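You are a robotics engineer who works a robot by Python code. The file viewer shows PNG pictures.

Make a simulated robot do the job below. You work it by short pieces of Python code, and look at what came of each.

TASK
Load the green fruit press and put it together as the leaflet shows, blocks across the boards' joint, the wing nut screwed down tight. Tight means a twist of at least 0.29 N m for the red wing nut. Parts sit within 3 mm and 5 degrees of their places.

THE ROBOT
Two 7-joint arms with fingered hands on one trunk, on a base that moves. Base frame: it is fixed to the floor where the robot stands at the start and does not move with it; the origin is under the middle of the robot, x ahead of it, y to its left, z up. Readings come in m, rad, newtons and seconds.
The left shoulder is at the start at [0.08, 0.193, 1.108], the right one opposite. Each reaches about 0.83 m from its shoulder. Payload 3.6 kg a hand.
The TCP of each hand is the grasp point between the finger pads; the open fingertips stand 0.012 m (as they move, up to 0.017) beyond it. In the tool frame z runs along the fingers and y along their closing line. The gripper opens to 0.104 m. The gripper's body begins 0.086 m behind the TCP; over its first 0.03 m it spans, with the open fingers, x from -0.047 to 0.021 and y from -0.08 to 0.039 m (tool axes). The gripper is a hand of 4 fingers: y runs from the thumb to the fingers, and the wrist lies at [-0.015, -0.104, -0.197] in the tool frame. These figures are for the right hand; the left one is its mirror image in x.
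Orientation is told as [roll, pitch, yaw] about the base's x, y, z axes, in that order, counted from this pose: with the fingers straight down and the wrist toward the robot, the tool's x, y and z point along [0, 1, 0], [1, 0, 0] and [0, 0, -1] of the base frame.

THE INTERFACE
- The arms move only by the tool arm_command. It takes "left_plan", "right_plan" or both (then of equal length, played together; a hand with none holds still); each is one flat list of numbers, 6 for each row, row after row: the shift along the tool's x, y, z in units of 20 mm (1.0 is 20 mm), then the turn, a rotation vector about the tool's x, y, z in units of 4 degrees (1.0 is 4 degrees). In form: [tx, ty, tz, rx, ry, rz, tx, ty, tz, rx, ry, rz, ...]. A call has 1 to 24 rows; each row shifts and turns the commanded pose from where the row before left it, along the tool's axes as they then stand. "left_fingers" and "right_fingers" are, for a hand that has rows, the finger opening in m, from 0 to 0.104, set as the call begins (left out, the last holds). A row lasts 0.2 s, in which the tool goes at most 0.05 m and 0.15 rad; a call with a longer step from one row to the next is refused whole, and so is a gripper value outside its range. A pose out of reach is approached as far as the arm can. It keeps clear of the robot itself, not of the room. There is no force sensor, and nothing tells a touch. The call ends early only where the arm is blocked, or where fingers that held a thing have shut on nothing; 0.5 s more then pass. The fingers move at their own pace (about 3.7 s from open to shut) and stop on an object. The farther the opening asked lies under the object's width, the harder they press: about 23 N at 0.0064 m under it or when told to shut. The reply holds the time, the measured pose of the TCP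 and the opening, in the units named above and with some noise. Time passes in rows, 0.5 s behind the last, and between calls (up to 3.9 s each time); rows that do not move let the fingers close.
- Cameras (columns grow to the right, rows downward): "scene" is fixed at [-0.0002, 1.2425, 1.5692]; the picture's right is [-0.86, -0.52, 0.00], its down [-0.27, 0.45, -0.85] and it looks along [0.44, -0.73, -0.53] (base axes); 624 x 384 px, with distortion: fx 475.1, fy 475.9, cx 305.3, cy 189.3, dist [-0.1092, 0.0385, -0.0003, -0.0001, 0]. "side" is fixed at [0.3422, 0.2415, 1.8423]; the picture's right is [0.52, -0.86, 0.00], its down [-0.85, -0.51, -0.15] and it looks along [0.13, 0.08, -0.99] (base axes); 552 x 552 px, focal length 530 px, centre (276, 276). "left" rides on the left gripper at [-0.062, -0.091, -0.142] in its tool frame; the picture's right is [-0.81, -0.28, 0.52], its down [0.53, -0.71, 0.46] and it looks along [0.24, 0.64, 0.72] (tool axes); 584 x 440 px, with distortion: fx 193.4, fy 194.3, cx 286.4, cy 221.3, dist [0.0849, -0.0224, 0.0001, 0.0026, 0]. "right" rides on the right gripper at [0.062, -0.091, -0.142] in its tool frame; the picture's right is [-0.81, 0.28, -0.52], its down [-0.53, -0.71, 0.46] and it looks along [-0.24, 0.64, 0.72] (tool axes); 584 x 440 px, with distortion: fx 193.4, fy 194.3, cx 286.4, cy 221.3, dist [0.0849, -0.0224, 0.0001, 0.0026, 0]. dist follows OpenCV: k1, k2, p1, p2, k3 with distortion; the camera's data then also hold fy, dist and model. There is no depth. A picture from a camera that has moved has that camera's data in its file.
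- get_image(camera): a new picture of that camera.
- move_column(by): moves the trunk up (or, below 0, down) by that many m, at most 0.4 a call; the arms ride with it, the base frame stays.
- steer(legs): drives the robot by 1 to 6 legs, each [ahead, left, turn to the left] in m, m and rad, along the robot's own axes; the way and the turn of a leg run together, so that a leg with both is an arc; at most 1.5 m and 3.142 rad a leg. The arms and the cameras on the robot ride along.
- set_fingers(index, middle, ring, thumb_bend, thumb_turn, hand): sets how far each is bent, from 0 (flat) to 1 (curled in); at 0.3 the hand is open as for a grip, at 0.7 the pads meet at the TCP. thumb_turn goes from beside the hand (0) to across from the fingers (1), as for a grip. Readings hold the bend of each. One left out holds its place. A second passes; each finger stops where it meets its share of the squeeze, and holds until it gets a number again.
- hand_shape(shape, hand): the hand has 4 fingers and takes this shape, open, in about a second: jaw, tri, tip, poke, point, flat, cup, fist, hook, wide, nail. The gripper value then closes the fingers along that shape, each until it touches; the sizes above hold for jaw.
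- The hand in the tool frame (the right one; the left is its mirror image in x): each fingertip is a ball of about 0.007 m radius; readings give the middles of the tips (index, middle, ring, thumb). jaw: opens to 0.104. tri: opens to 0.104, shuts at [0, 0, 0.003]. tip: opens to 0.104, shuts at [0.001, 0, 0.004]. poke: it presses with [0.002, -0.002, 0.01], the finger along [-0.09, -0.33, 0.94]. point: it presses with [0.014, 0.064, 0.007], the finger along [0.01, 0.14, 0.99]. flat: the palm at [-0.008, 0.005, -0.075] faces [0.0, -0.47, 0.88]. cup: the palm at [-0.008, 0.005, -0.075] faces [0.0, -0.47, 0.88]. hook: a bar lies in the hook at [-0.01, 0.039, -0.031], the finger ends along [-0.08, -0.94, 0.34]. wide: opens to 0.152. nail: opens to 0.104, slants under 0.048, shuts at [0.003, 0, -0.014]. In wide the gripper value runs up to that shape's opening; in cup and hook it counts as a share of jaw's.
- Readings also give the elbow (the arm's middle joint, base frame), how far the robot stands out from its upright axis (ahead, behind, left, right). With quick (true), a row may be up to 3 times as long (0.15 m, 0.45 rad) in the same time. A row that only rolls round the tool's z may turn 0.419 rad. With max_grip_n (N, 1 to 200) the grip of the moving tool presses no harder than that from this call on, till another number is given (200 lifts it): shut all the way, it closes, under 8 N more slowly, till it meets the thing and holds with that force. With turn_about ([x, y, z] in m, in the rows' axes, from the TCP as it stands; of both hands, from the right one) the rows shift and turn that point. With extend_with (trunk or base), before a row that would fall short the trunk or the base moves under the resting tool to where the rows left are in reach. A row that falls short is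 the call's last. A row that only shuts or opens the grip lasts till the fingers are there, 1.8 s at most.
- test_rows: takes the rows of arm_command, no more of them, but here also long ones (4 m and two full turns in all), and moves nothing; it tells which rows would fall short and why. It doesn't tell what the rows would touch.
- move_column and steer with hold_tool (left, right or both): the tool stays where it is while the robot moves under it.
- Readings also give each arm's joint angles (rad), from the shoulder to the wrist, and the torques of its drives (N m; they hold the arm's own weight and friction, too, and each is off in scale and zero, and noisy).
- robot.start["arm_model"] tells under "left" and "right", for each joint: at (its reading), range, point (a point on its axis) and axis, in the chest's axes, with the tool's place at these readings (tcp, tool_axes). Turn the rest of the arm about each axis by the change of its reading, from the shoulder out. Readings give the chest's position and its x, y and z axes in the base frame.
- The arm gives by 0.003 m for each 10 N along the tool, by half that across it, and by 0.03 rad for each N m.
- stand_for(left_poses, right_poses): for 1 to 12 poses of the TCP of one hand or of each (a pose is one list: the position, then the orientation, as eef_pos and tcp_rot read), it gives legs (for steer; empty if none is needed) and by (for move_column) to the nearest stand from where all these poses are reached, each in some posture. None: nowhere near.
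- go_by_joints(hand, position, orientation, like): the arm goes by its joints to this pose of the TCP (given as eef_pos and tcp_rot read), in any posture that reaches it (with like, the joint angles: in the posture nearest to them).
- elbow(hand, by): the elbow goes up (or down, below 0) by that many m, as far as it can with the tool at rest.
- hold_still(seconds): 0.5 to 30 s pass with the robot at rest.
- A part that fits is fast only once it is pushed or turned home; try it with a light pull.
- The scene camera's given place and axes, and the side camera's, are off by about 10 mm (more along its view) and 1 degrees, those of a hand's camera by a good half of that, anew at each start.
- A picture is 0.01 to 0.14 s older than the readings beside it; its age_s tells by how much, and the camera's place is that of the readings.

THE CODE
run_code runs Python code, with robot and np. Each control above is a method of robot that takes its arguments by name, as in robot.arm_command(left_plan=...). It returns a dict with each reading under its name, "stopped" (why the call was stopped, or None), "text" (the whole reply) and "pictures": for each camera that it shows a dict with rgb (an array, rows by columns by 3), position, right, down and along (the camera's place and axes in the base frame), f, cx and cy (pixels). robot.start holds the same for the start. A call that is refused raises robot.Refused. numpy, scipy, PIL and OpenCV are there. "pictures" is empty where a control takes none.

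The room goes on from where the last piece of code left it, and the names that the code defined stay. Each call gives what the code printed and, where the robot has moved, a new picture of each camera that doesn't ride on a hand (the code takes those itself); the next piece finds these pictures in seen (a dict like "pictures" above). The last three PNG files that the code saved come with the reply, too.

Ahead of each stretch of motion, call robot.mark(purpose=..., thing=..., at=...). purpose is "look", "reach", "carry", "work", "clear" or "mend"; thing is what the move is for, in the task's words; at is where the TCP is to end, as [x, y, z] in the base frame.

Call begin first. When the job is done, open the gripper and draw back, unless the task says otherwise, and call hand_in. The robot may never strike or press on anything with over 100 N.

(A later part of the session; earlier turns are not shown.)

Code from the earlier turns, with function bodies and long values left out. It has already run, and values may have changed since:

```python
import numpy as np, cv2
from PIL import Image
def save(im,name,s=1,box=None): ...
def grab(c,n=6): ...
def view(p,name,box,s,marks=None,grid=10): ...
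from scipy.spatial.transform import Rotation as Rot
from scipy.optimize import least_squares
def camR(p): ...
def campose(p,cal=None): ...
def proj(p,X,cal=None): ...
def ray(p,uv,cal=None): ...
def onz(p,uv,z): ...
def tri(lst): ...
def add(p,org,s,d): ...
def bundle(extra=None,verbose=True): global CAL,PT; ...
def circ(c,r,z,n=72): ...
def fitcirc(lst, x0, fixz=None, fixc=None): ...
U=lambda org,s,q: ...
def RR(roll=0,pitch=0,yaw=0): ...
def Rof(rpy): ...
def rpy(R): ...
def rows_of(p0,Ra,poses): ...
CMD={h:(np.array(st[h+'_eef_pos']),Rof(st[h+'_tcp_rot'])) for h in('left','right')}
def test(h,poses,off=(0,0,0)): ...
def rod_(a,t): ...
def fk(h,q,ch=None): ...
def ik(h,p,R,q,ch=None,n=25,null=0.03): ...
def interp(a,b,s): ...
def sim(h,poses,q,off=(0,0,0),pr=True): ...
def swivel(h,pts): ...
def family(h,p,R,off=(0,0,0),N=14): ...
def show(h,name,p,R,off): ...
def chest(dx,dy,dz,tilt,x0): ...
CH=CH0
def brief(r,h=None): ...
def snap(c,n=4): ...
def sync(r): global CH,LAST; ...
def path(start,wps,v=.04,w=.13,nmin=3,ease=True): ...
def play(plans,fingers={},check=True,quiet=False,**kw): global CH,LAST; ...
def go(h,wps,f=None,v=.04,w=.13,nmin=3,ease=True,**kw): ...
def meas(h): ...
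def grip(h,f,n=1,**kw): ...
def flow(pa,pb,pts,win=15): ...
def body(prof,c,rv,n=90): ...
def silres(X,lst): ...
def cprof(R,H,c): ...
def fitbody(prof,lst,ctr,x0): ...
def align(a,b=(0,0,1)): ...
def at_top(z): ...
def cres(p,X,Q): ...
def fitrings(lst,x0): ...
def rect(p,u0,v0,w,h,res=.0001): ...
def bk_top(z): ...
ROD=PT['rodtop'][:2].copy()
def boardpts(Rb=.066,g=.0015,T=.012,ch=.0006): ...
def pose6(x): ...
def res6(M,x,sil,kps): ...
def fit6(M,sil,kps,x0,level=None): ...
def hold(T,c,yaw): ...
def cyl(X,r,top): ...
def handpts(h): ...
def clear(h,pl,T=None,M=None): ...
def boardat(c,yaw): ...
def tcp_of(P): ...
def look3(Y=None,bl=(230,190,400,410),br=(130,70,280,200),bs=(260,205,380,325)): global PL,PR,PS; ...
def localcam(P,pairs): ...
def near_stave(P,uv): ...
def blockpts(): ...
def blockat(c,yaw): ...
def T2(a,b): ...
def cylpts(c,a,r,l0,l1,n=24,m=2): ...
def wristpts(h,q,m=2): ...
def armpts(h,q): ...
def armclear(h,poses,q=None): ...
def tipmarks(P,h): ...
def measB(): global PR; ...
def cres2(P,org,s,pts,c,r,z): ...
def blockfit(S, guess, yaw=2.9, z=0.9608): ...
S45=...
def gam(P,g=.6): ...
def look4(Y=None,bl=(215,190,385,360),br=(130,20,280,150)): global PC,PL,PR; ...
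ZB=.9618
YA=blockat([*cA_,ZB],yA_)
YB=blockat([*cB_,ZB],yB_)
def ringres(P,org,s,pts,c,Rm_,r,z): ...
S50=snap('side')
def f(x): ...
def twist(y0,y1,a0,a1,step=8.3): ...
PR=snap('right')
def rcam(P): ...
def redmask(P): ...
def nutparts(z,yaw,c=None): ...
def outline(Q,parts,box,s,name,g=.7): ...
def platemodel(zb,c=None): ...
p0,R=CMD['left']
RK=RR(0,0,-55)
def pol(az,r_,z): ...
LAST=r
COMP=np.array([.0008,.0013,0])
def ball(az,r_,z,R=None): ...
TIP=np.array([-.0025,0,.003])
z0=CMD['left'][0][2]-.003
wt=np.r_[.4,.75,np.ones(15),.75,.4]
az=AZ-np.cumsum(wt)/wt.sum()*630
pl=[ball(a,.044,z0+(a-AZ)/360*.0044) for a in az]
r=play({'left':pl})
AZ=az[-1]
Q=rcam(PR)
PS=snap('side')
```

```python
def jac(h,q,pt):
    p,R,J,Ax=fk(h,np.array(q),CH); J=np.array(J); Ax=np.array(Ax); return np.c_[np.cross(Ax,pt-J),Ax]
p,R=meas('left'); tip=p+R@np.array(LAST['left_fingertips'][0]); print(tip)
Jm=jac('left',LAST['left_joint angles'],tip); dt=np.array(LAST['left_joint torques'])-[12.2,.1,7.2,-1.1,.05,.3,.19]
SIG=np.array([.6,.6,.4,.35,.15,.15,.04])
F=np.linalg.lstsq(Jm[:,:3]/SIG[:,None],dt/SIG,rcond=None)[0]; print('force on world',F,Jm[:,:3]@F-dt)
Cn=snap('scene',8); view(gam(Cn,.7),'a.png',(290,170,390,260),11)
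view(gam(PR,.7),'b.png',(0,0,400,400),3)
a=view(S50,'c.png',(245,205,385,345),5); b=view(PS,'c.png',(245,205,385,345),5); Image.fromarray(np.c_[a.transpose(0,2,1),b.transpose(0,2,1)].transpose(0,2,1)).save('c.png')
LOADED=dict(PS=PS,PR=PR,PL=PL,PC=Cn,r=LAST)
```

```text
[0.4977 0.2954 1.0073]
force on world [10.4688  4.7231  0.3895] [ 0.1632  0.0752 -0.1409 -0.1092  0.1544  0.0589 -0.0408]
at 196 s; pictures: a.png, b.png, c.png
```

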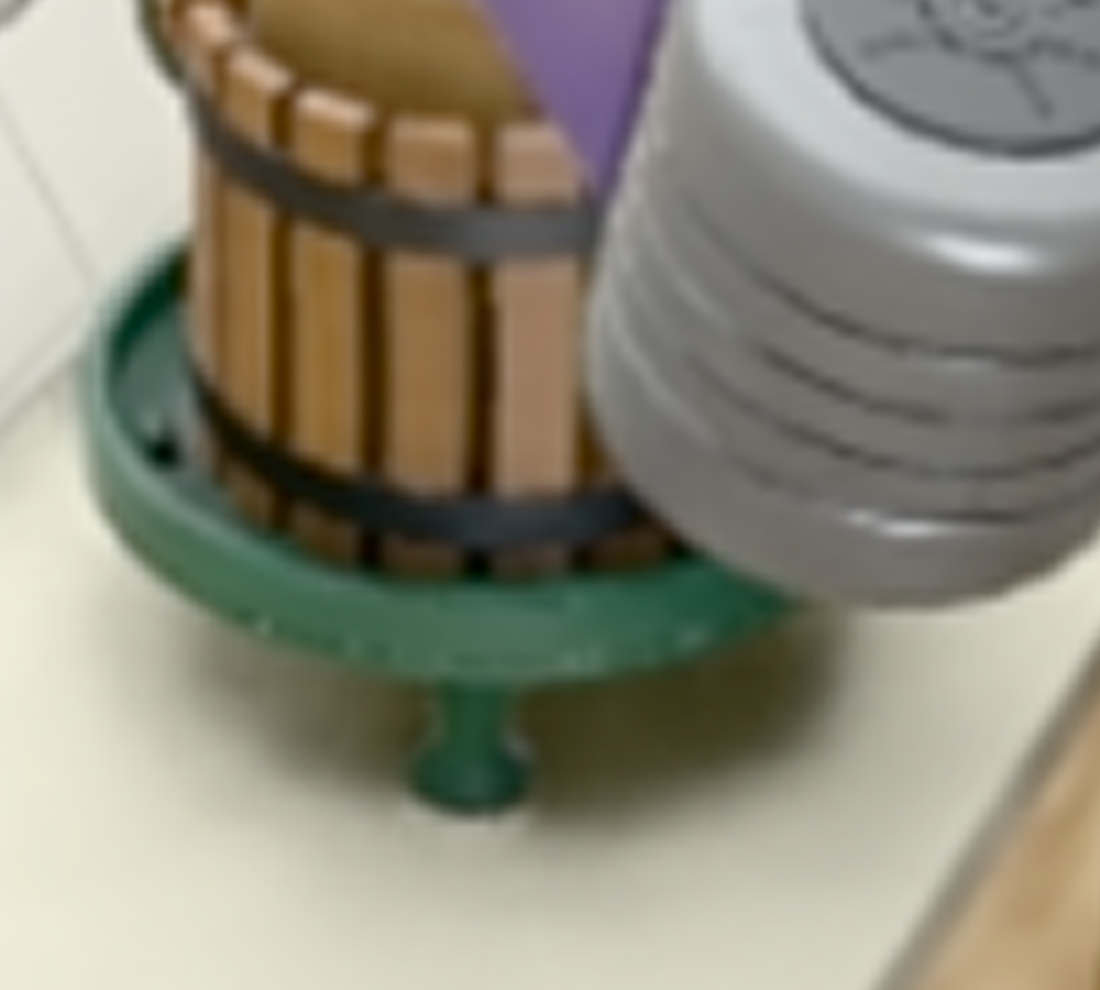

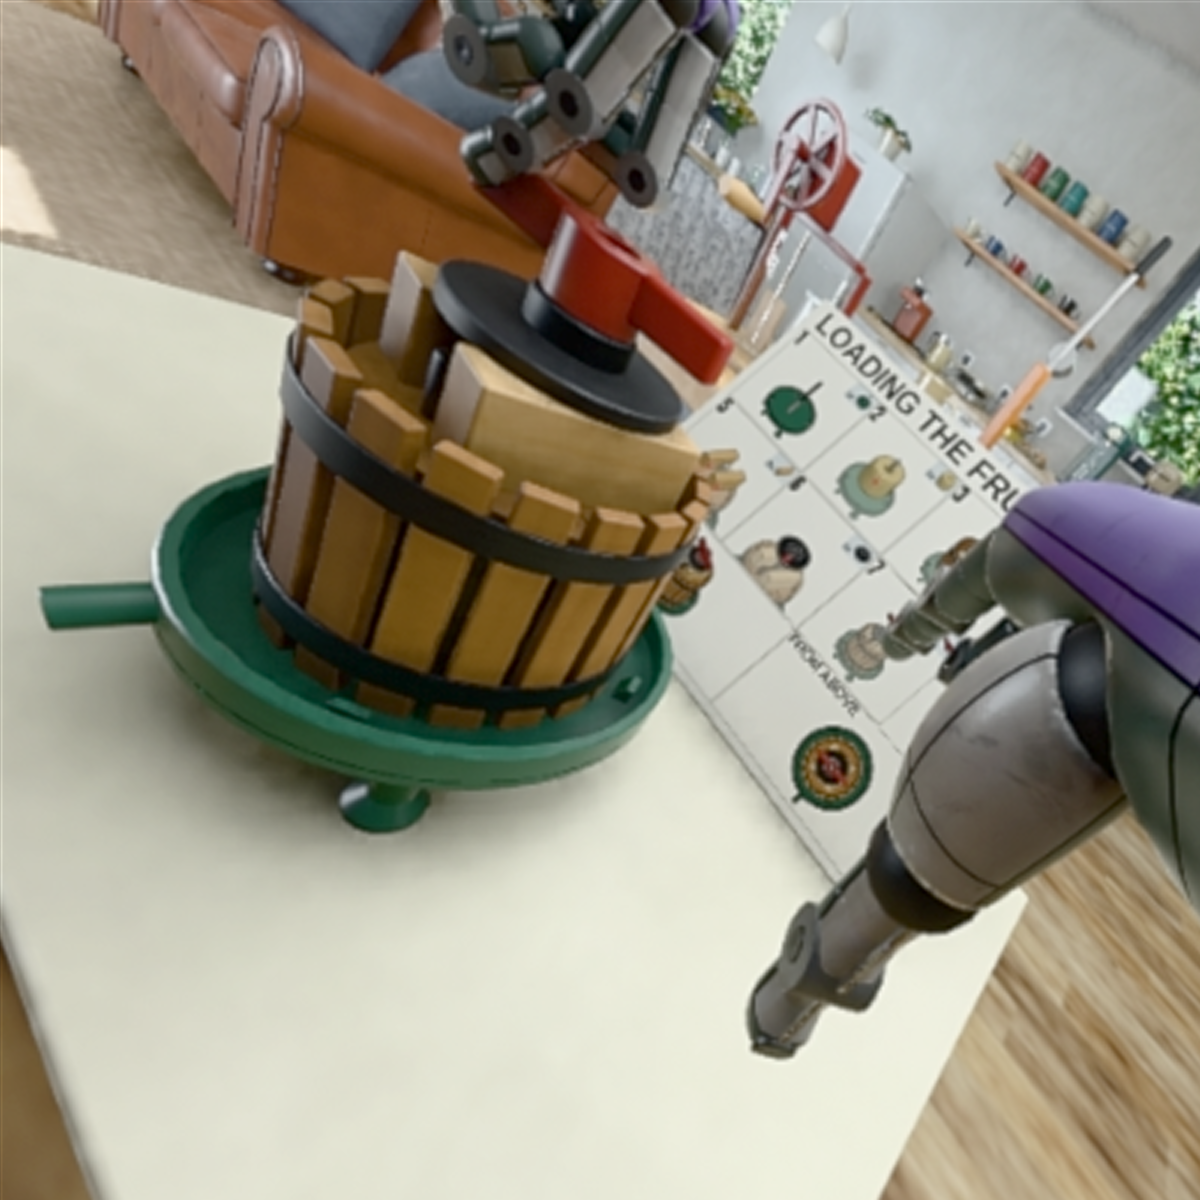

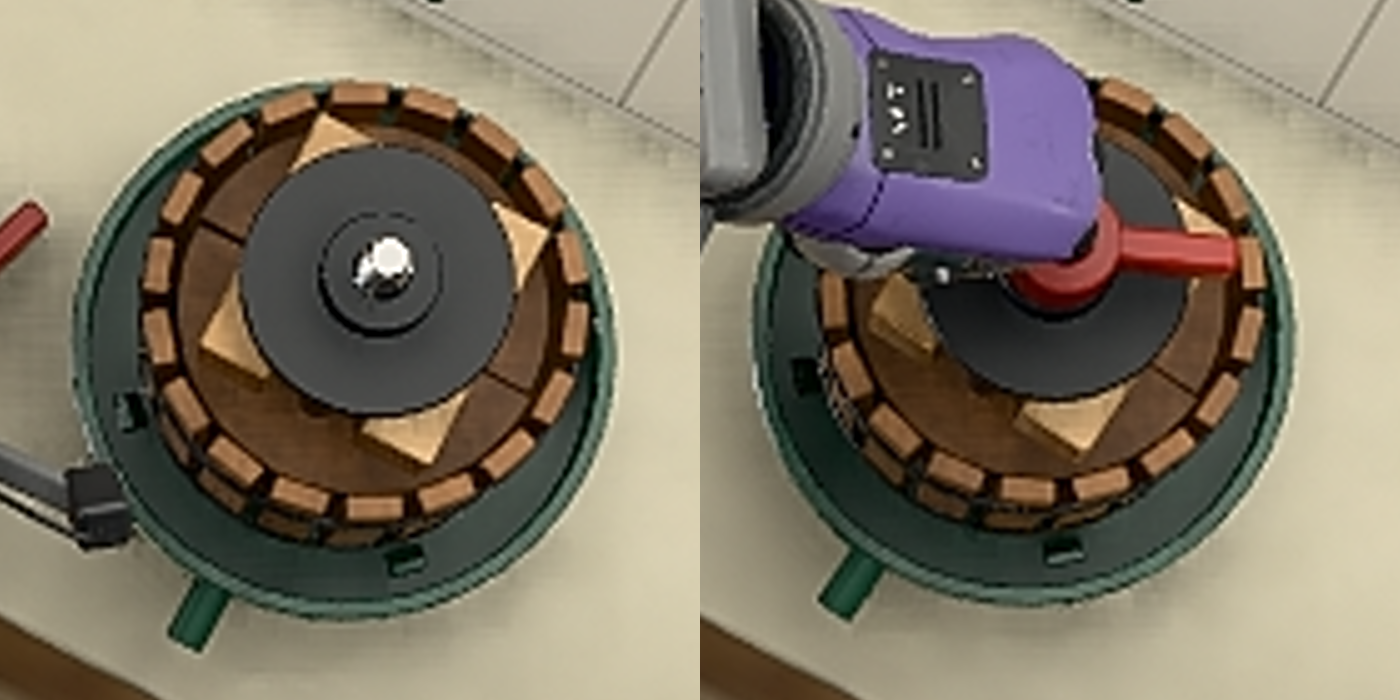

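```python
g_=robot.get_image(camera='side'); print([k for k in g_.keys()]); print(g_.get('left_joint torques'),robot.get_image(camera='side').get('left_joint torques'),LAST['left_joint torques'],g_.get('t'))
from scipy.ndimage import map_coordinates
def polar(S,c,z,rs,n=720):
    th=np.arange(n)*2*np.pi/n; out=[]
    for r_ in rs:
        uv=proj(S,np.c_[c[0]+r_*np.cos(th),c[1]+r_*np.sin(th),np.full(n,z)])
        out.append(np.stack([map_coordinates(S['rgb'][...,k].astype(float),[uv[:,1],uv[:,0]],order=1) for k in range(3)],-1))
    return np.array(out)
def regfit(Sa,Sb,X,x0,c0=ROD):
    # planar motion (dx,dy,dyaw about c0) of the points X between two pictures
    def smp(S,Y):
        uv=proj(S,Y); im=cv2.GaussianBlur(S['rgb'].astype(np.float32),(0,0),.7); v=np.concatenate([map_coordinates(im[...,k],[uv[:,1],uv[:,0]],order=1) for k in range(3)]); return v/v.mean()
    a=smp(Sa,X)
    def f(x):
        M=Rot.from_euler('z',x[2],degrees=True).as_matrix(); return smp(Sb,(X-[*c0,0])@M.T+[c0[0]+x[0]/1000,c0[1]+x[1]/1000,0])-a
    s=least_squares(f,np.array(x0,float),diff_step=None,jac=lambda x:np.array([(f(x+e)-f(x-e))/.2 for e in np.eye(3)*.1]).T,loss='soft_l1',f_scale=.1); return s.x.round(2),np.round(np.sqrt(np.mean(s.fun**2)),3)
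def sector(r0,r1,a0,a1,z): return np.array([pol(a,r_,z) for r_ in np.arange(r0,r1,.001) for a in np.arange(a0,a1,.7)])
print('basket',regfit(S45,PS,sector(.066,.080,-200,-10,.9415),[1,9,-7]))
print('tray',regfit(S45,PS,np.r_[sector(.100,.109,-210,-70,.828),sector(.11,.145,175,191,.806),sector(.079,.092,-130,-105,.818),sector(.079,.092,140,165,.818)],[1,9,-7]))
print('blocks',regfit(S50,PS,np.r_[sector(.048,.064,-165,-118,.9618),sector(.048,.064,125,170,.9618)],[1,9,-7]))
```

```text
['stopped', 'text', 'taken', 'pictures']
None None [13.26, 2.48, 8.02, -4.71, -2.49, 0.76, -0.21] None
basket (array([ 0.58,  9.53, -6.  ]), np.float32(0.185))
tray (array([ 0.35,  9.93, -5.81]), np.float32(0.106))
blocks (array([-0.28,  9.79, -5.24]), np.float32(0.238))
at 196 s; pictures: none, as the robot has not moved
```

```python
ROD0=ROD.copy(); ROD=ROD0+[.0004,.0099]
e=onz(PS,U((260,205),9,(826,452)),1.012); WA=np.degrees(np.arctan2(*(e[:2]-ROD)[::-1])); print(e,np.linalg.norm(e[:2]-ROD),WA)
outline(PS,nutparts(.9855,WA),(260,205,380,325),9,'c.png',1)
Y0=WA+28; p0=CMD['left'][0]; back=np.array([np.cos(np.radians(204)),np.sin(np.radians(204)),0])
CT_=np.array([*ROD,1.0055])+[.0010,.0015,0]
robot.mark(purpose='reach',thing='red wing nut',at=[float(v) for v in (*ROD,1.0055)])
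r=go('left',[(p0+back*.012+[0,0,.002],RK),(p0+back*.013+[0,0,.022],RK),(CT_+[0,0,.036],RR(0,0,Y0))],v=.014)
r=robot.hand_shape(shape='tip',hand='left'); LAST=r; brief(r,'left')
PL=snap('left'); PR=snap('right'); PS=snap('side')
outline(PL,nutparts(.9855,WA),(200,170,400,370),5,'a.png'); outline(PS,nutparts(.9855,WA),(260,205,380,325),9,'b.png',1)
TRAY=np.r_[sector(.100,.109,-210,-70,.828),sector(.11,.145,169,185,.806),sector(.079,.092,-136,-111,.818)]
print('tray',regfit(LOADED['PS'],PS,TRAY,[0,0,0],ROD))
```

```text
[0.5497 0.2107 1.012 ] 0.054086944039036744 -63.05776883556768
t 197.9 stopped None
left [0.5242 0.2578 1.043 ] [  0.11   0.17 -34.84] w 0.0 poke [0.71, 0.93, 0.95, 1.0, 1.0]
  tips [[-0.0018, 0.0, 0.0029], [0.0094, -0.004, -0.047], [0.0249, -0.0065, -0.0551], [-0.0056, -0.0031, -0.041]]
  q [2.353, 0.867, -1.41, 1.929, 1.518, -1.257, 0.506] tau [12.62, -0.76, 7.07, -1.77, -0.23, 0.19, 0.29] elbow [0.2981, 0.5637, 1.1615]
  err mm [-2.  -2.6  1.5] deg [0.19 0.08 0.22]
t 198.8 stopped None
left [0.5241 0.2581 1.0429] [  0.23   0.06 -35.01] w 0.0966 tip [0.32, 0.93, 0.95, 0.32, 0.97]
  tips [[0.0001, 0.0556, 0.0031], [0.0094, -0.004, -0.047], [0.0249, -0.0065, -0.0551], [-0.0008, -0.0564, 0.0038]]
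  q [2.353, 0.869, -1.41, 1.93, 1.518, -1.257, 0.504] tau [12.37, -0.4, 7.18, -1.67, -0.17, 0.3, 0.19] elbow [0.2981, 0.5637, 1.1615]
tray (array([-0.03,  1.67, -1.15]), np.float32(0.122))
at 199 s; pictures: scene, side, c.png, a.png, b.png
```

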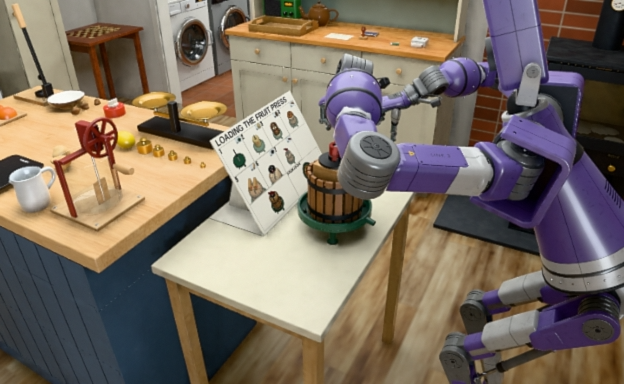

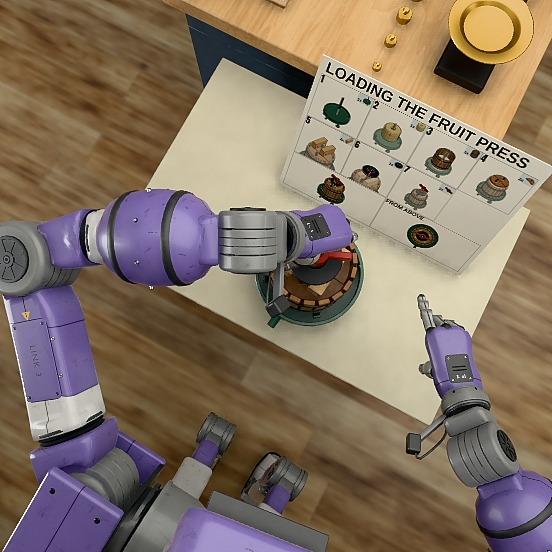

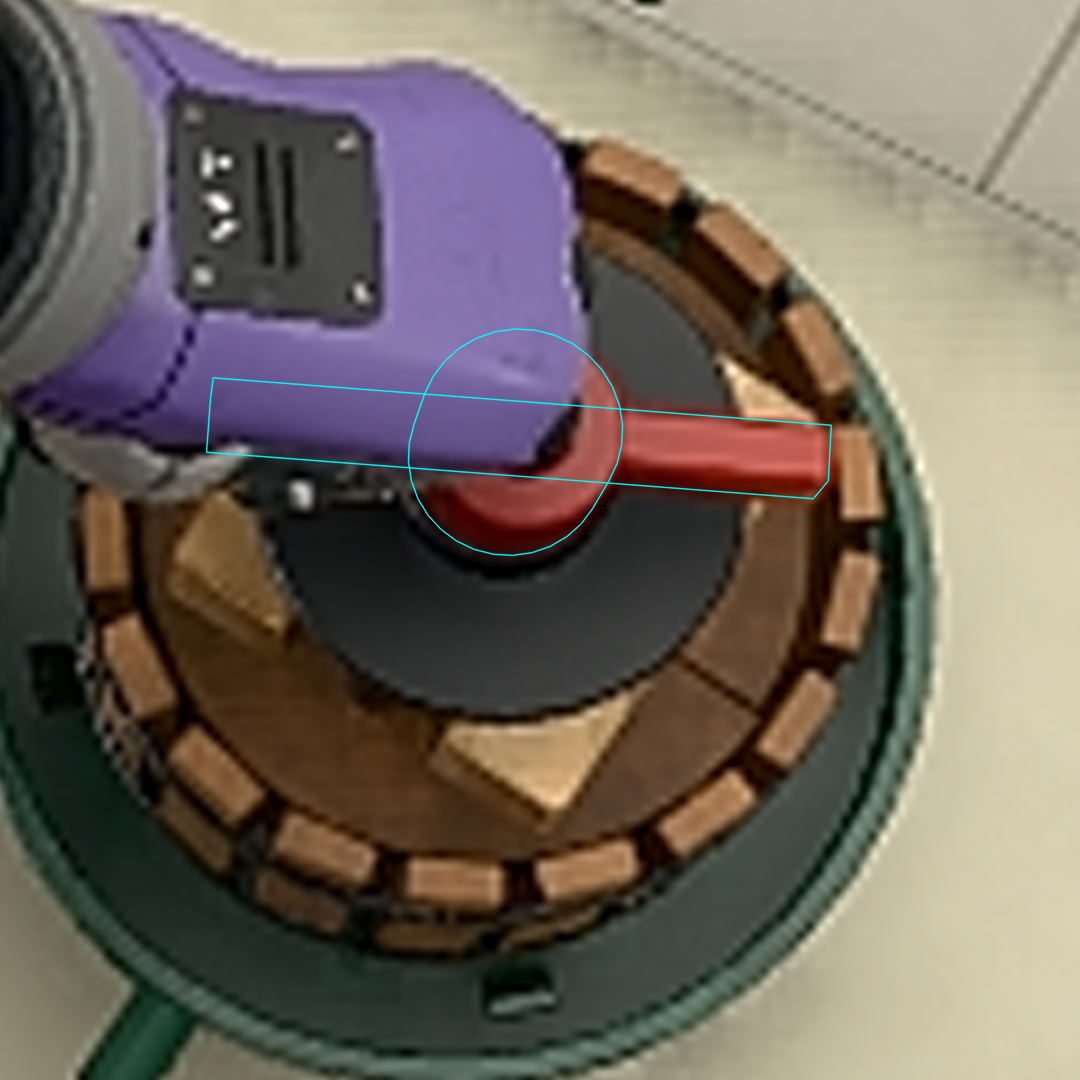

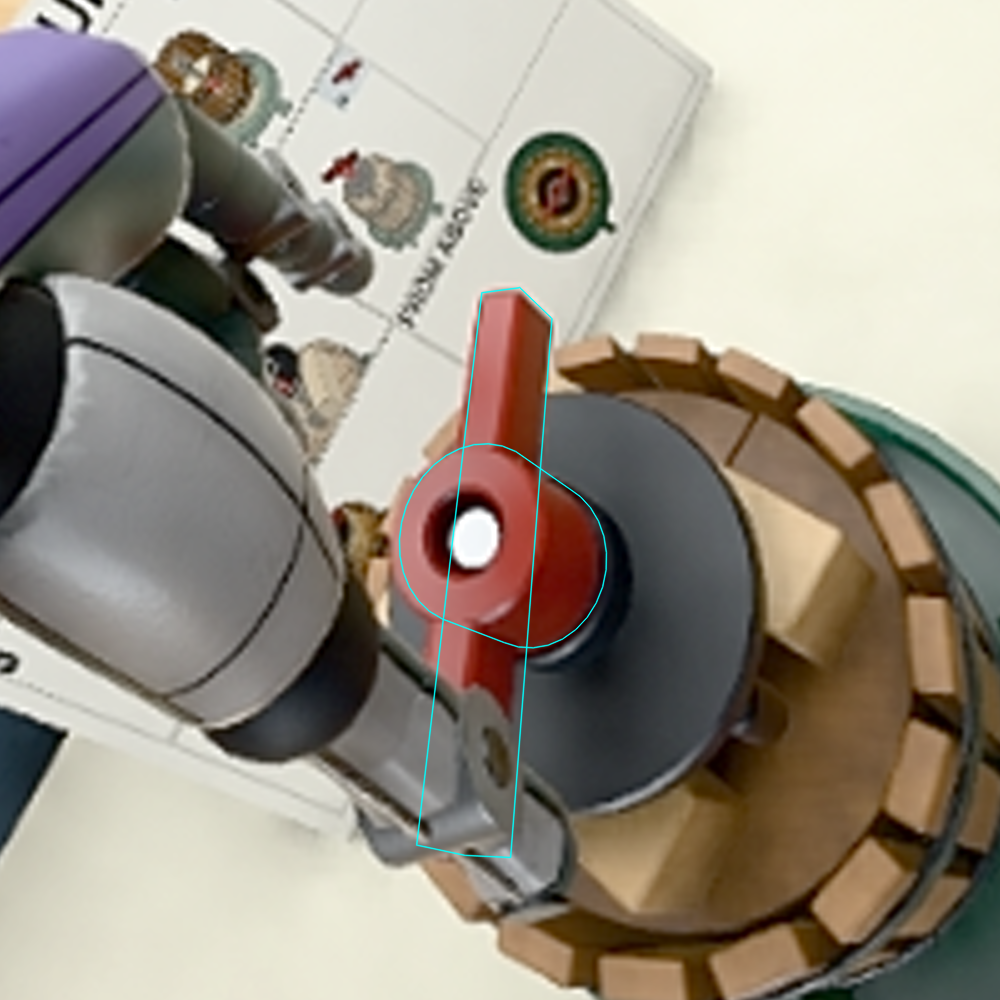

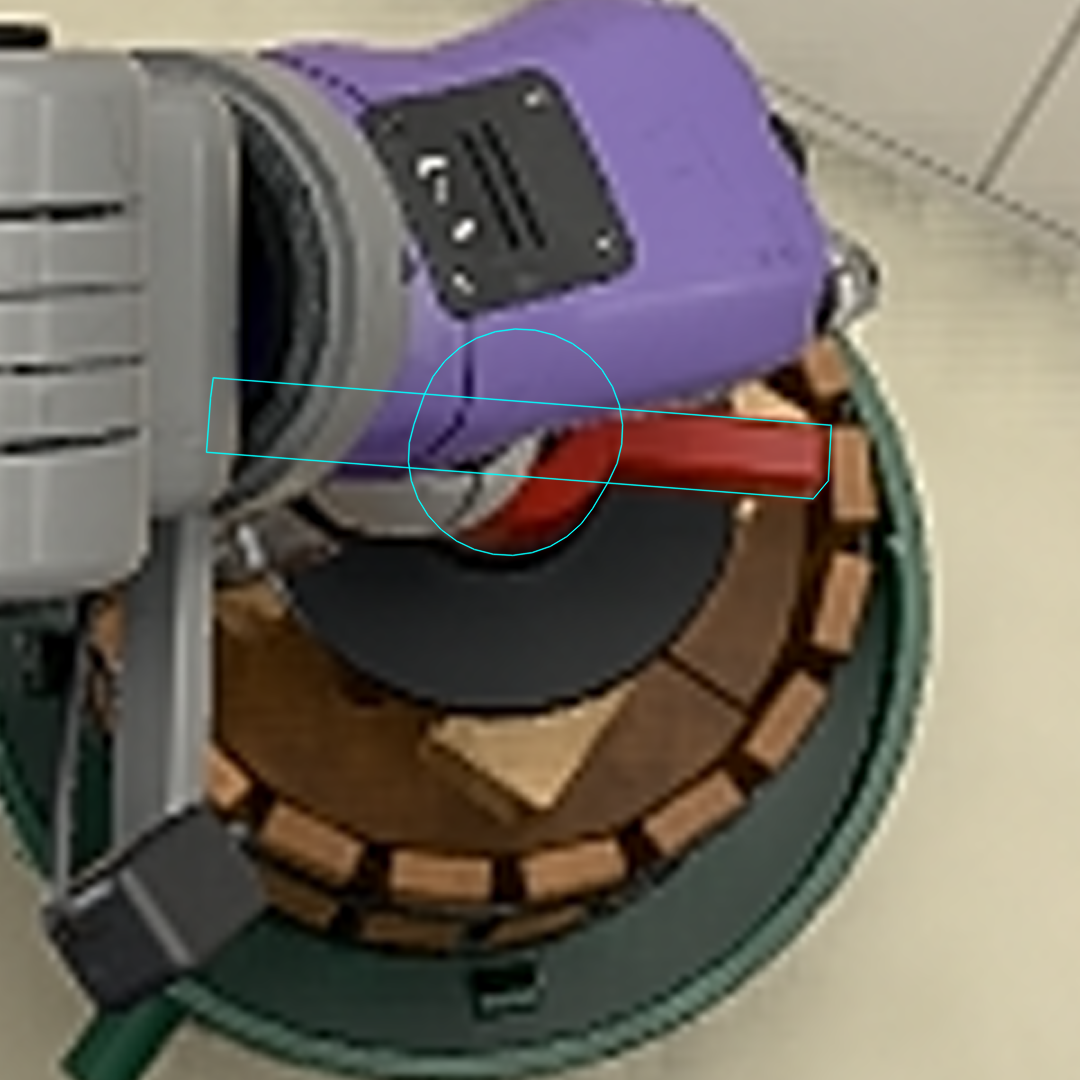

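```python
ROD=ROD0+[.0004,.0116]; WA=-64.2
FREE=[([2.26,0.827,-1.534,2.117,1.079,-1.489,1.354],[12.31,-0.47,7.36,-1.41,-0.6,-0.03,0.21]),
([2.246,0.838,-1.539,2.121,1.065,-1.478,1.353],[12.72,-0.24,6.99,-0.87,-0.56,-0.09,0.24]),
([1.941,1.073,-1.58,1.593,1.321,-0.764,0.258],[12.03,1.85,7.77,-0.02,0.06,0.37,0.23]),
([1.941,1.073,-1.58,1.593,1.321,-0.766,0.258],[12.1,2.65,7.55,-0.03,0.0,0.36,0.21]),
([2.265,0.84,-1.478,2.04,1.241,-1.283,0.911],[12.48,0.22,7.43,-1.18,-0.46,0.13,0.23]),
([1.972,1.101,-1.744,2.283,0.674,-1.527,1.827],[9.7,1.99,6.18,1.35,-0.69,-0.42,0.24]),
([1.92,1.084,-1.815,2.238,0.579,-1.461,1.876],[9.23,1.97,5.87,0.97,-0.6,-0.37,0.25]),
([2.262,0.932,-1.288,1.805,1.773,-1.285,-0.04],[12.33,-0.19,7.0,-1.22,0.18,0.35,0.16]),
([2.262,0.932,-1.288,1.805,1.775,-1.285,-0.044],[12.74,-0.11,7.07,-1.15,0.06,0.24,0.18]),
([2.215,0.813,-1.37,1.656,1.721,-1.187,-0.105],[12.94,-0.12,6.35,-0.27,0.02,0.42,0.25]),
([2.353,0.867,-1.41,1.929,1.518,-1.257,0.506],[12.62,-0.76,7.07,-1.77,-0.23,0.19,0.29]),
([2.353,0.869,-1.41,1.93,1.518,-1.257,0.504],[12.37,-0.4,7.18,-1.67,-0.17,0.3,0.19])]
SIG=np.array([.35,.35,.22,.22,.08,.08,.035])
def greg(q):
    p,R,J,Ax=fk('left',np.array(q),CH); J=np.array(J); Ax=np.array(Ax); g=np.array([0,0,9.81]); cols=[]
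    for pt,n in [(J[3],3),(J[5],4)]:
        c=np.einsum('ij,ij->i',Ax,np.cross(pt-J,g)); c[n:]=0; cols.append(c)
    for k in range(2): cols.append(Ax@np.cross(R[:,k],g))
    return np.c_[np.array(cols).T,np.eye(7)]
def gfit():
    global GP
    A_=np.vstack([greg(q)/SIG[:,None] for q,t in FREE]); b_=np.concatenate([np.array(t)/SIG for q,t in FREE]); GP=np.linalg.lstsq(A_,b_,rcond=None)[0]
    print(GP.round(3),(((A_@GP-b_).reshape(-1,7))*SIG).std(0).round(3))
gfit()
def wrench(q,t,c):
    Jm=jac('left',q,c); d=np.array(t)-greg(q)@GP
    A_=np.r_[Jm/SIG[:,None],np.diag(1/np.array([20,20,10,.12,.12,10]))]; w=np.linalg.lstsq(A_,np.r_[d/SIG,np.zeros(6)],rcond=None)[0]
    return w,np.sqrt(np.diag(np.linalg.inv(A_.T@A_)))
print([wrench(q,t,fk('left',np.array(q),CH)[0])[0][5].round(2) for q,t in FREE])
rl=LOADED['r']; print(wrench(rl['left_joint angles'],rl['left_joint torques'],np.array([.5252,.2589,1.008])))
```

```text
[ 2.815  1.863 -0.012  0.063 -0.85   0.51   0.393 -0.343 -0.028 -0.298  0.151] [0.373 0.276 0.343 0.249 0.058 0.058 0.034]
[np.float64(-0.02), np.float64(0.04), np.float64(-0.02), np.float64(-0.04), np.float64(0.01), np.float64(0.0), np.float64(0.04), np.float64(-0.1), np.float64(-0.02), np.float64(0.1), np.float64(0.1), np.float64(-0.07)]
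(array([10.5235,  5.13  ,  0.7321,  0.1096, -0.0618, -0.4403]), array([0.6148, 0.5573, 0.5137, 0.1017, 0.1065, 0.087 ]))
at 199 s; pictures: none, as the robot has not moved
```

```python
SREF=PS; RREF=PR
CT_=np.array([*ROD,1.0055])+[.0012,.0017,0]
def report(r):
    p,R=meas('left'); w,sd=wrench(r['left_joint angles'],r['left_joint torques'],np.array([*ROD,1.003]))
    print('t',r['t'],'yaw %.1f'%np.degrees(r['left_tcp_rot'][2]),'cmd %.1f'%np.degrees(rpy(CMD['left'][1])[2]),'F tool',(R.T@w[:3]).round(1),'M',w[3:].round(2),'tips',r['left_fingertips'][0],r['left_fingertips'][3],r['left_joint torques'],r['stopped']); return w
robot.mark(purpose='work',thing='red wing nut',at=[float(v) for v in (*ROD,1.0055)])
pl=[(CT_+[0,0,dz],RR(0,0,WA+a)) for dz,a in [(.030,29),(.020,29),(.010,28),(.003,26),(0,22),(0,17),(0,13),(0,10)]]
r=play({'left':pl},{'left':.076}); w=report(r)
def state():
    global PL,PR,PS
    PL=snap('left'); PR=snap('right'); PS=snap('side')
    outline(PL,nutparts(.9855,WA),(200,170,400,370),5,'a.png'); outline(PS,nutparts(.9855,WA),(260,205,380,325),9,'b.png',1); view(gam(PR,.7),'c.png',(125,20,275,160),7)
    print('tray',regfit(SREF,PS,TRAY,[0,0,0],ROD))
TRAY=np.r_[sector(.100,.109,-170,-70,.828),sector(.066,.080,-170,-80,.9415),sector(.079,.092,-137,-112,.818)]
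state()
```

```text
t 201.0 stopped None
left [0.5265 0.2607 1.0063] [ -0.23  -0.11 -53.34] w 0.0659 tip [0.44, 0.95, 0.97, 0.45, 0.97]
  tips [[0.0029, 0.0405, 0.0038], [0.0092, -0.0036, -0.0507], [0.0254, -0.0068, -0.0579], [-0.0052, -0.035, 0.0041]]
  q [2.241, 0.899, -1.401, 1.855, 1.681, -1.145, 0.051] tau [11.46, -1.07, 6.71, 1.23, 1.18, -0.39, -0.17] elbow [0.2983, 0.5709, 1.1358]
  err mm [ 0.1 -1.6  0.8] deg [-0.23  0.12  0.86]
t 201.0 yaw -53.3 cmd -54.2 F tool [-4.4 -3.6  0.7] M [-0.   -0.02 -0.63] tips [0.0029, 0.0405, 0.0038] [-0.0052, -0.035, 0.0041] [11.46, -1.07, 6.71, 1.23, 1.18, -0.39, -0.17] None
tray (array([ 0.03, -0.09, -0.05]), np.float32(0.03))
at 201 s; pictures: scene, side, a.png, b.png, c.png
```

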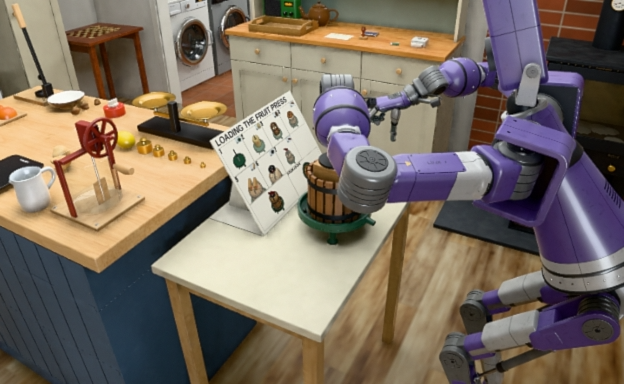

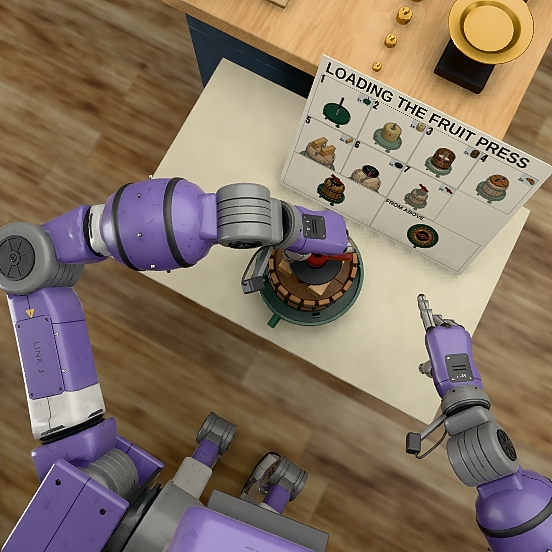

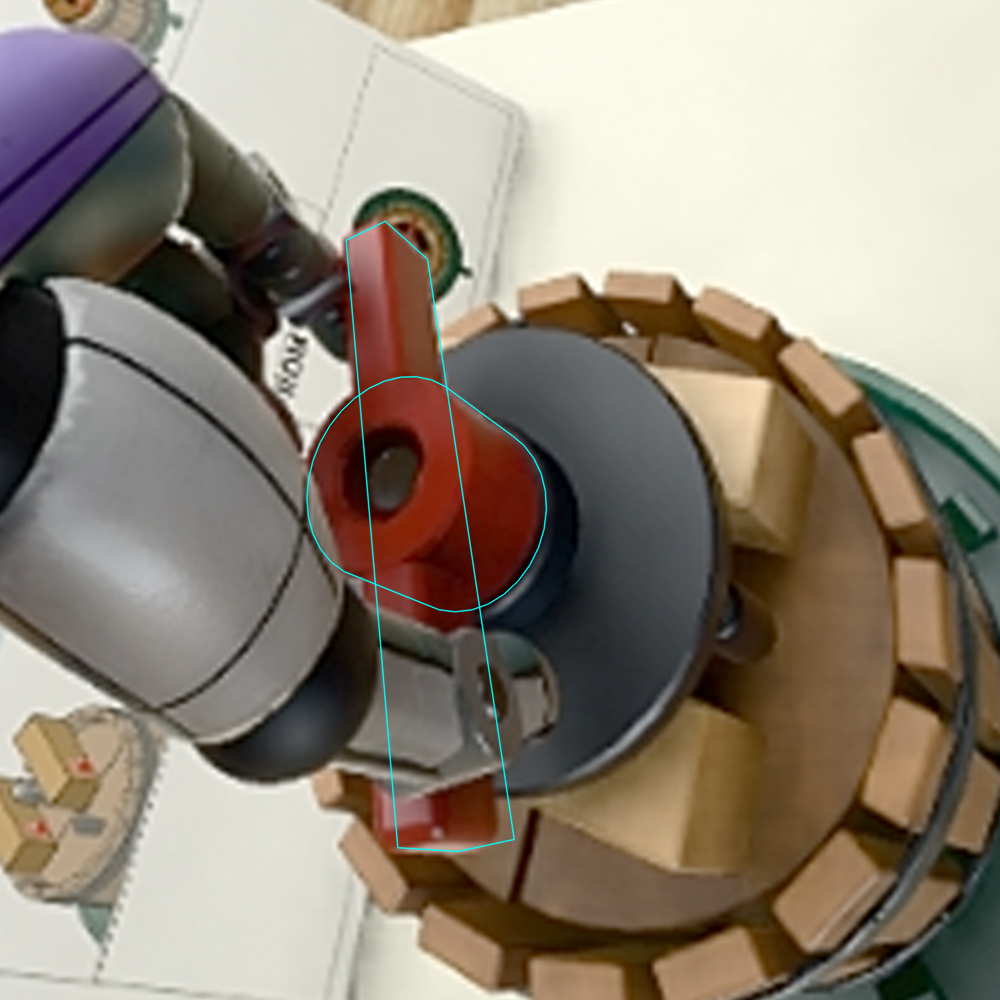

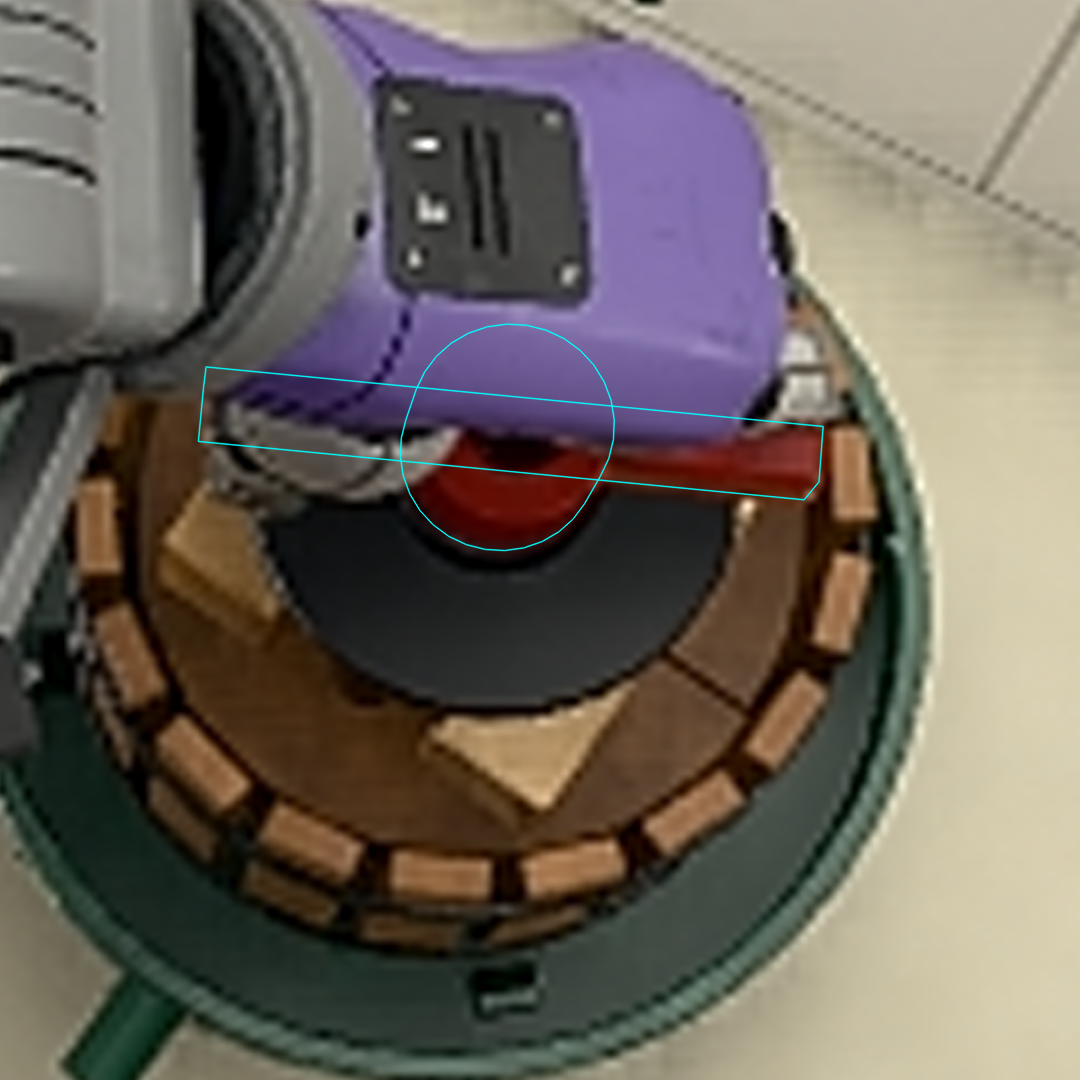

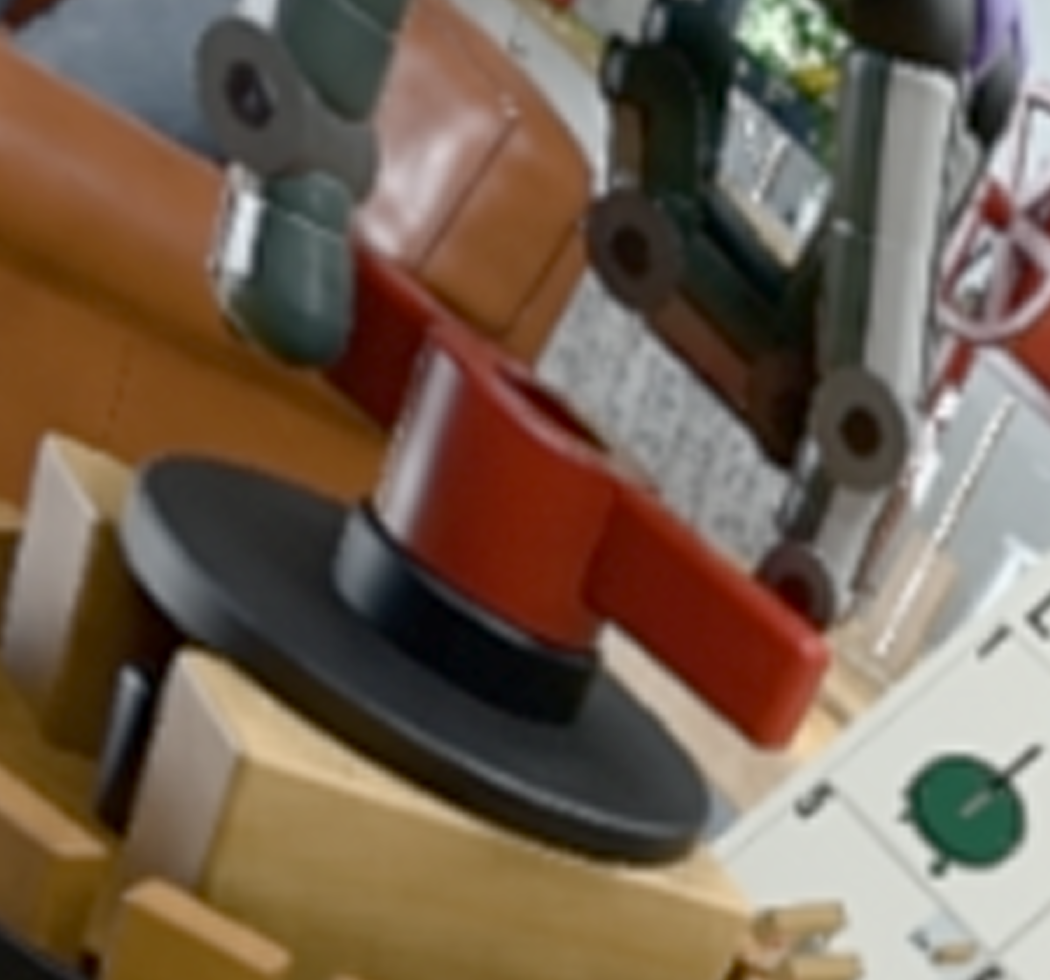

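```python
pts=np.array([U((125,20),7,q) for q in [(775,748),(828,655),(185,650),(48,436),(700,830),(345,520),(590,660)]])
print(flow(RREF,PR,pts).round(2)); print(flow(LOADED['PR'],RREF,pts).round(2))
Rz=snap('right',10); view(gam(Rz,.55),'a.png',(165,60,235,130),14); view(gam(RREF,.55),'b.png',(165,60,235,130),14)
```

```text
[[-0.33 -0.42]
 [-2.1  -0.13]
 [-0.71 -0.67]
 [-0.65 -0.66]
 [-0.17 -0.54]
 [-0.65 -0.55]
 [-0.53 -0.66]]
[[-0.32 -0.56]
 [-0.1  -0.66]
 [-0.94 -0.65]
 [-1.01 -0.9 ]
 [-0.44 -0.38]
 [-0.74 -0.82]
 [-0.72 -0.89]]
at 201 s; pictures: a.png, b.png
```

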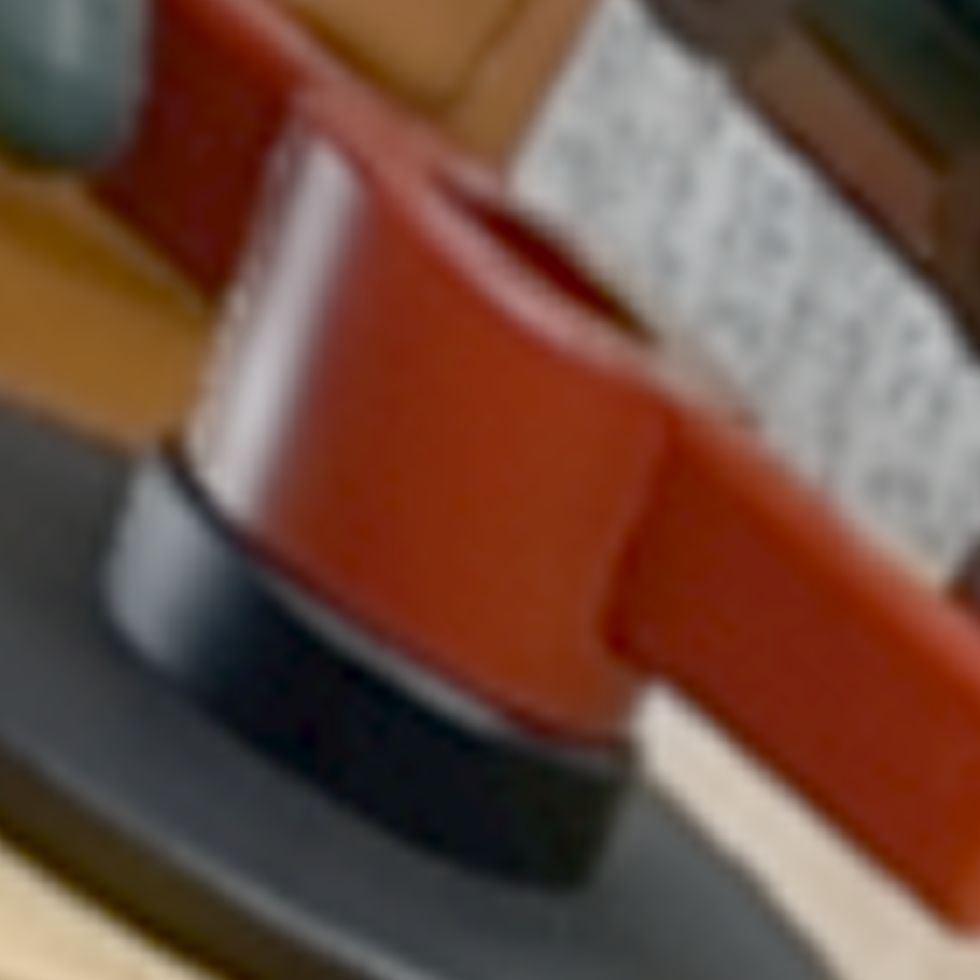

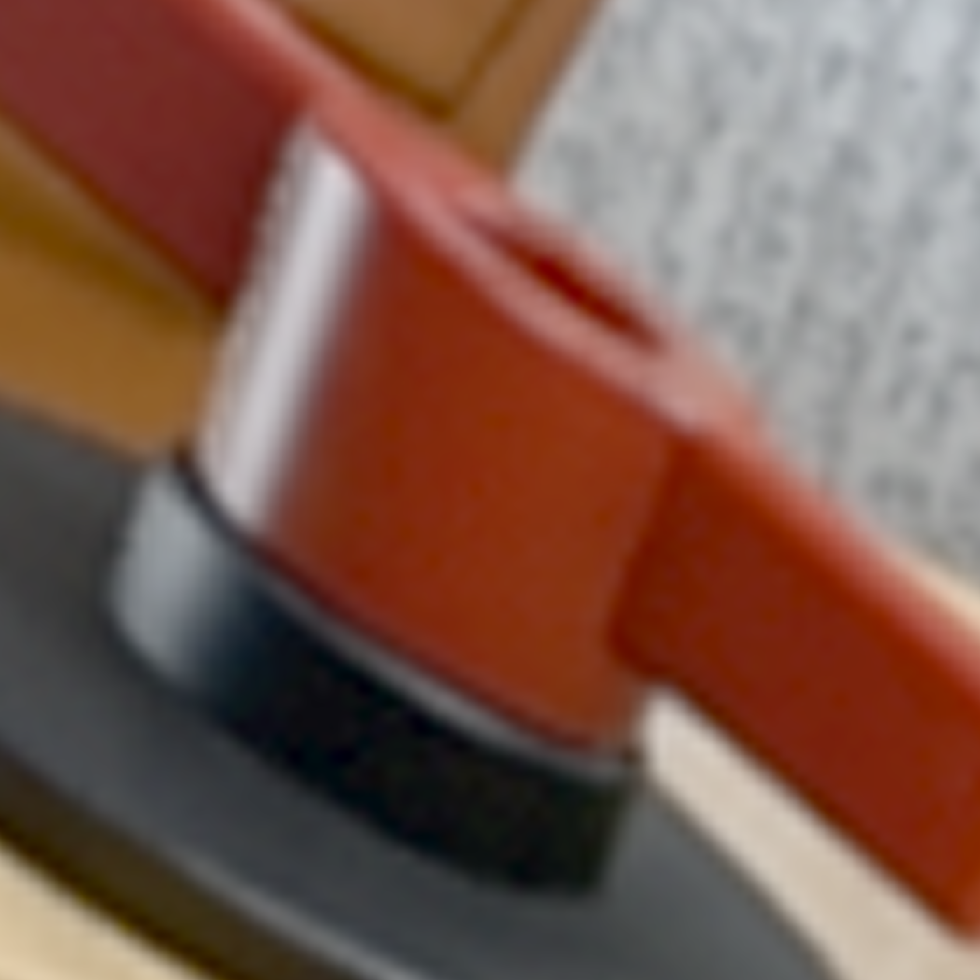

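```python
robot.mark(purpose='clear',thing='red wing nut',at=[.50,.45,1.04])
r=play({'left':[(CT_,RR(0,0,WA+15)),(CT_+[0,0,.001],RR(0,0,WA+22)),(CT_+[0,0,.010],RR(0,0,WA+27))]+path((CT_+[0,0,.010],RR(0,0,WA+27)),[(CT_+[0,.002,.042],RR(0,0,WA+28)),((.515,.35,1.055),RR(0,-5,-36)),((.50,.45,1.04),RR(0,-10,-36))],v=.03)},{'left':.104})
PL=snap('left',8); PR=snap('right',8); PS=snap('side',8); PC=snap('scene',8)
RODn=ROD.copy(); ROD=ROD0
tr=regfit(S45,PS,np.r_[sector(.100,.109,-250,-70,.828),sector(.11,.145,175,191,.806),sector(.079,.092,-130,-105,.818),sector(.079,.092,140,165,.818)],[.4,11.6,-7],ROD0); print('tray',tr)
print('basket',regfit(S45,PS,sector(.066,.080,-180,180,.9415),[.4,11.6,-7],ROD0))
ROD=ROD0+tr[0][:2]/1000; TY=2.8+tr[0][2]; ey=np.array([-np.sin(np.radians(TY)),np.cos(np.radians(TY))]); ex=np.array([ey[1],-ey[0]])
ideal=[blockat([*(ROD+s_*.03*ey),ZB],TY)[:4] for s_ in(1,-1)]+[circ(ROD,.046,ZB+.008,48),np.array([[*(ROD+s_*.066*ey),.9218] for s_ in(1,-1)]),np.array([[*(ROD-d*ex),.806] for d in(.11,.15)])]
outline(PS,ideal,(250,205,380,335),8,'a.png',1)
view(gam(PL,.8),'b.png',(270,60,520,320),4); view(gam(PR,.7),'c.png',(0,20,300,300),4)
```

```text
t 203.8 stopped None
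left [0.4961 0.4478 1.0403] [ -0.29  -9.85 -36.1 ] w 0.0968 tip [0.3, 0.93, 0.95, 0.35, 0.98]
  tips [[-0.0004, 0.0588, 0.0017], [0.0089, -0.0037, -0.0463], [0.0245, -0.0072, -0.0557], [0.0001, -0.0599, 0.0014]]
  q [2.204, 1.45, -1.285, 1.943, 1.808, -1.084, -0.119] tau [7.76, -0.67, 7.32, -1.1, 0.09, 0.35, 0.23] elbow [0.1466, 0.6521, 1.1184]
  err mm [-3.9 -2.2  0.3] deg [-0.14  0.28 -0.15]
tray (array([ 0.59, 10.99, -7.16]), np.float32(0.074))
basket (array([ 0.51, 11.18, -7.09]), np.float32(0.173))
at 207 s; pictures: scene, side, a.png, b.png, c.png
```

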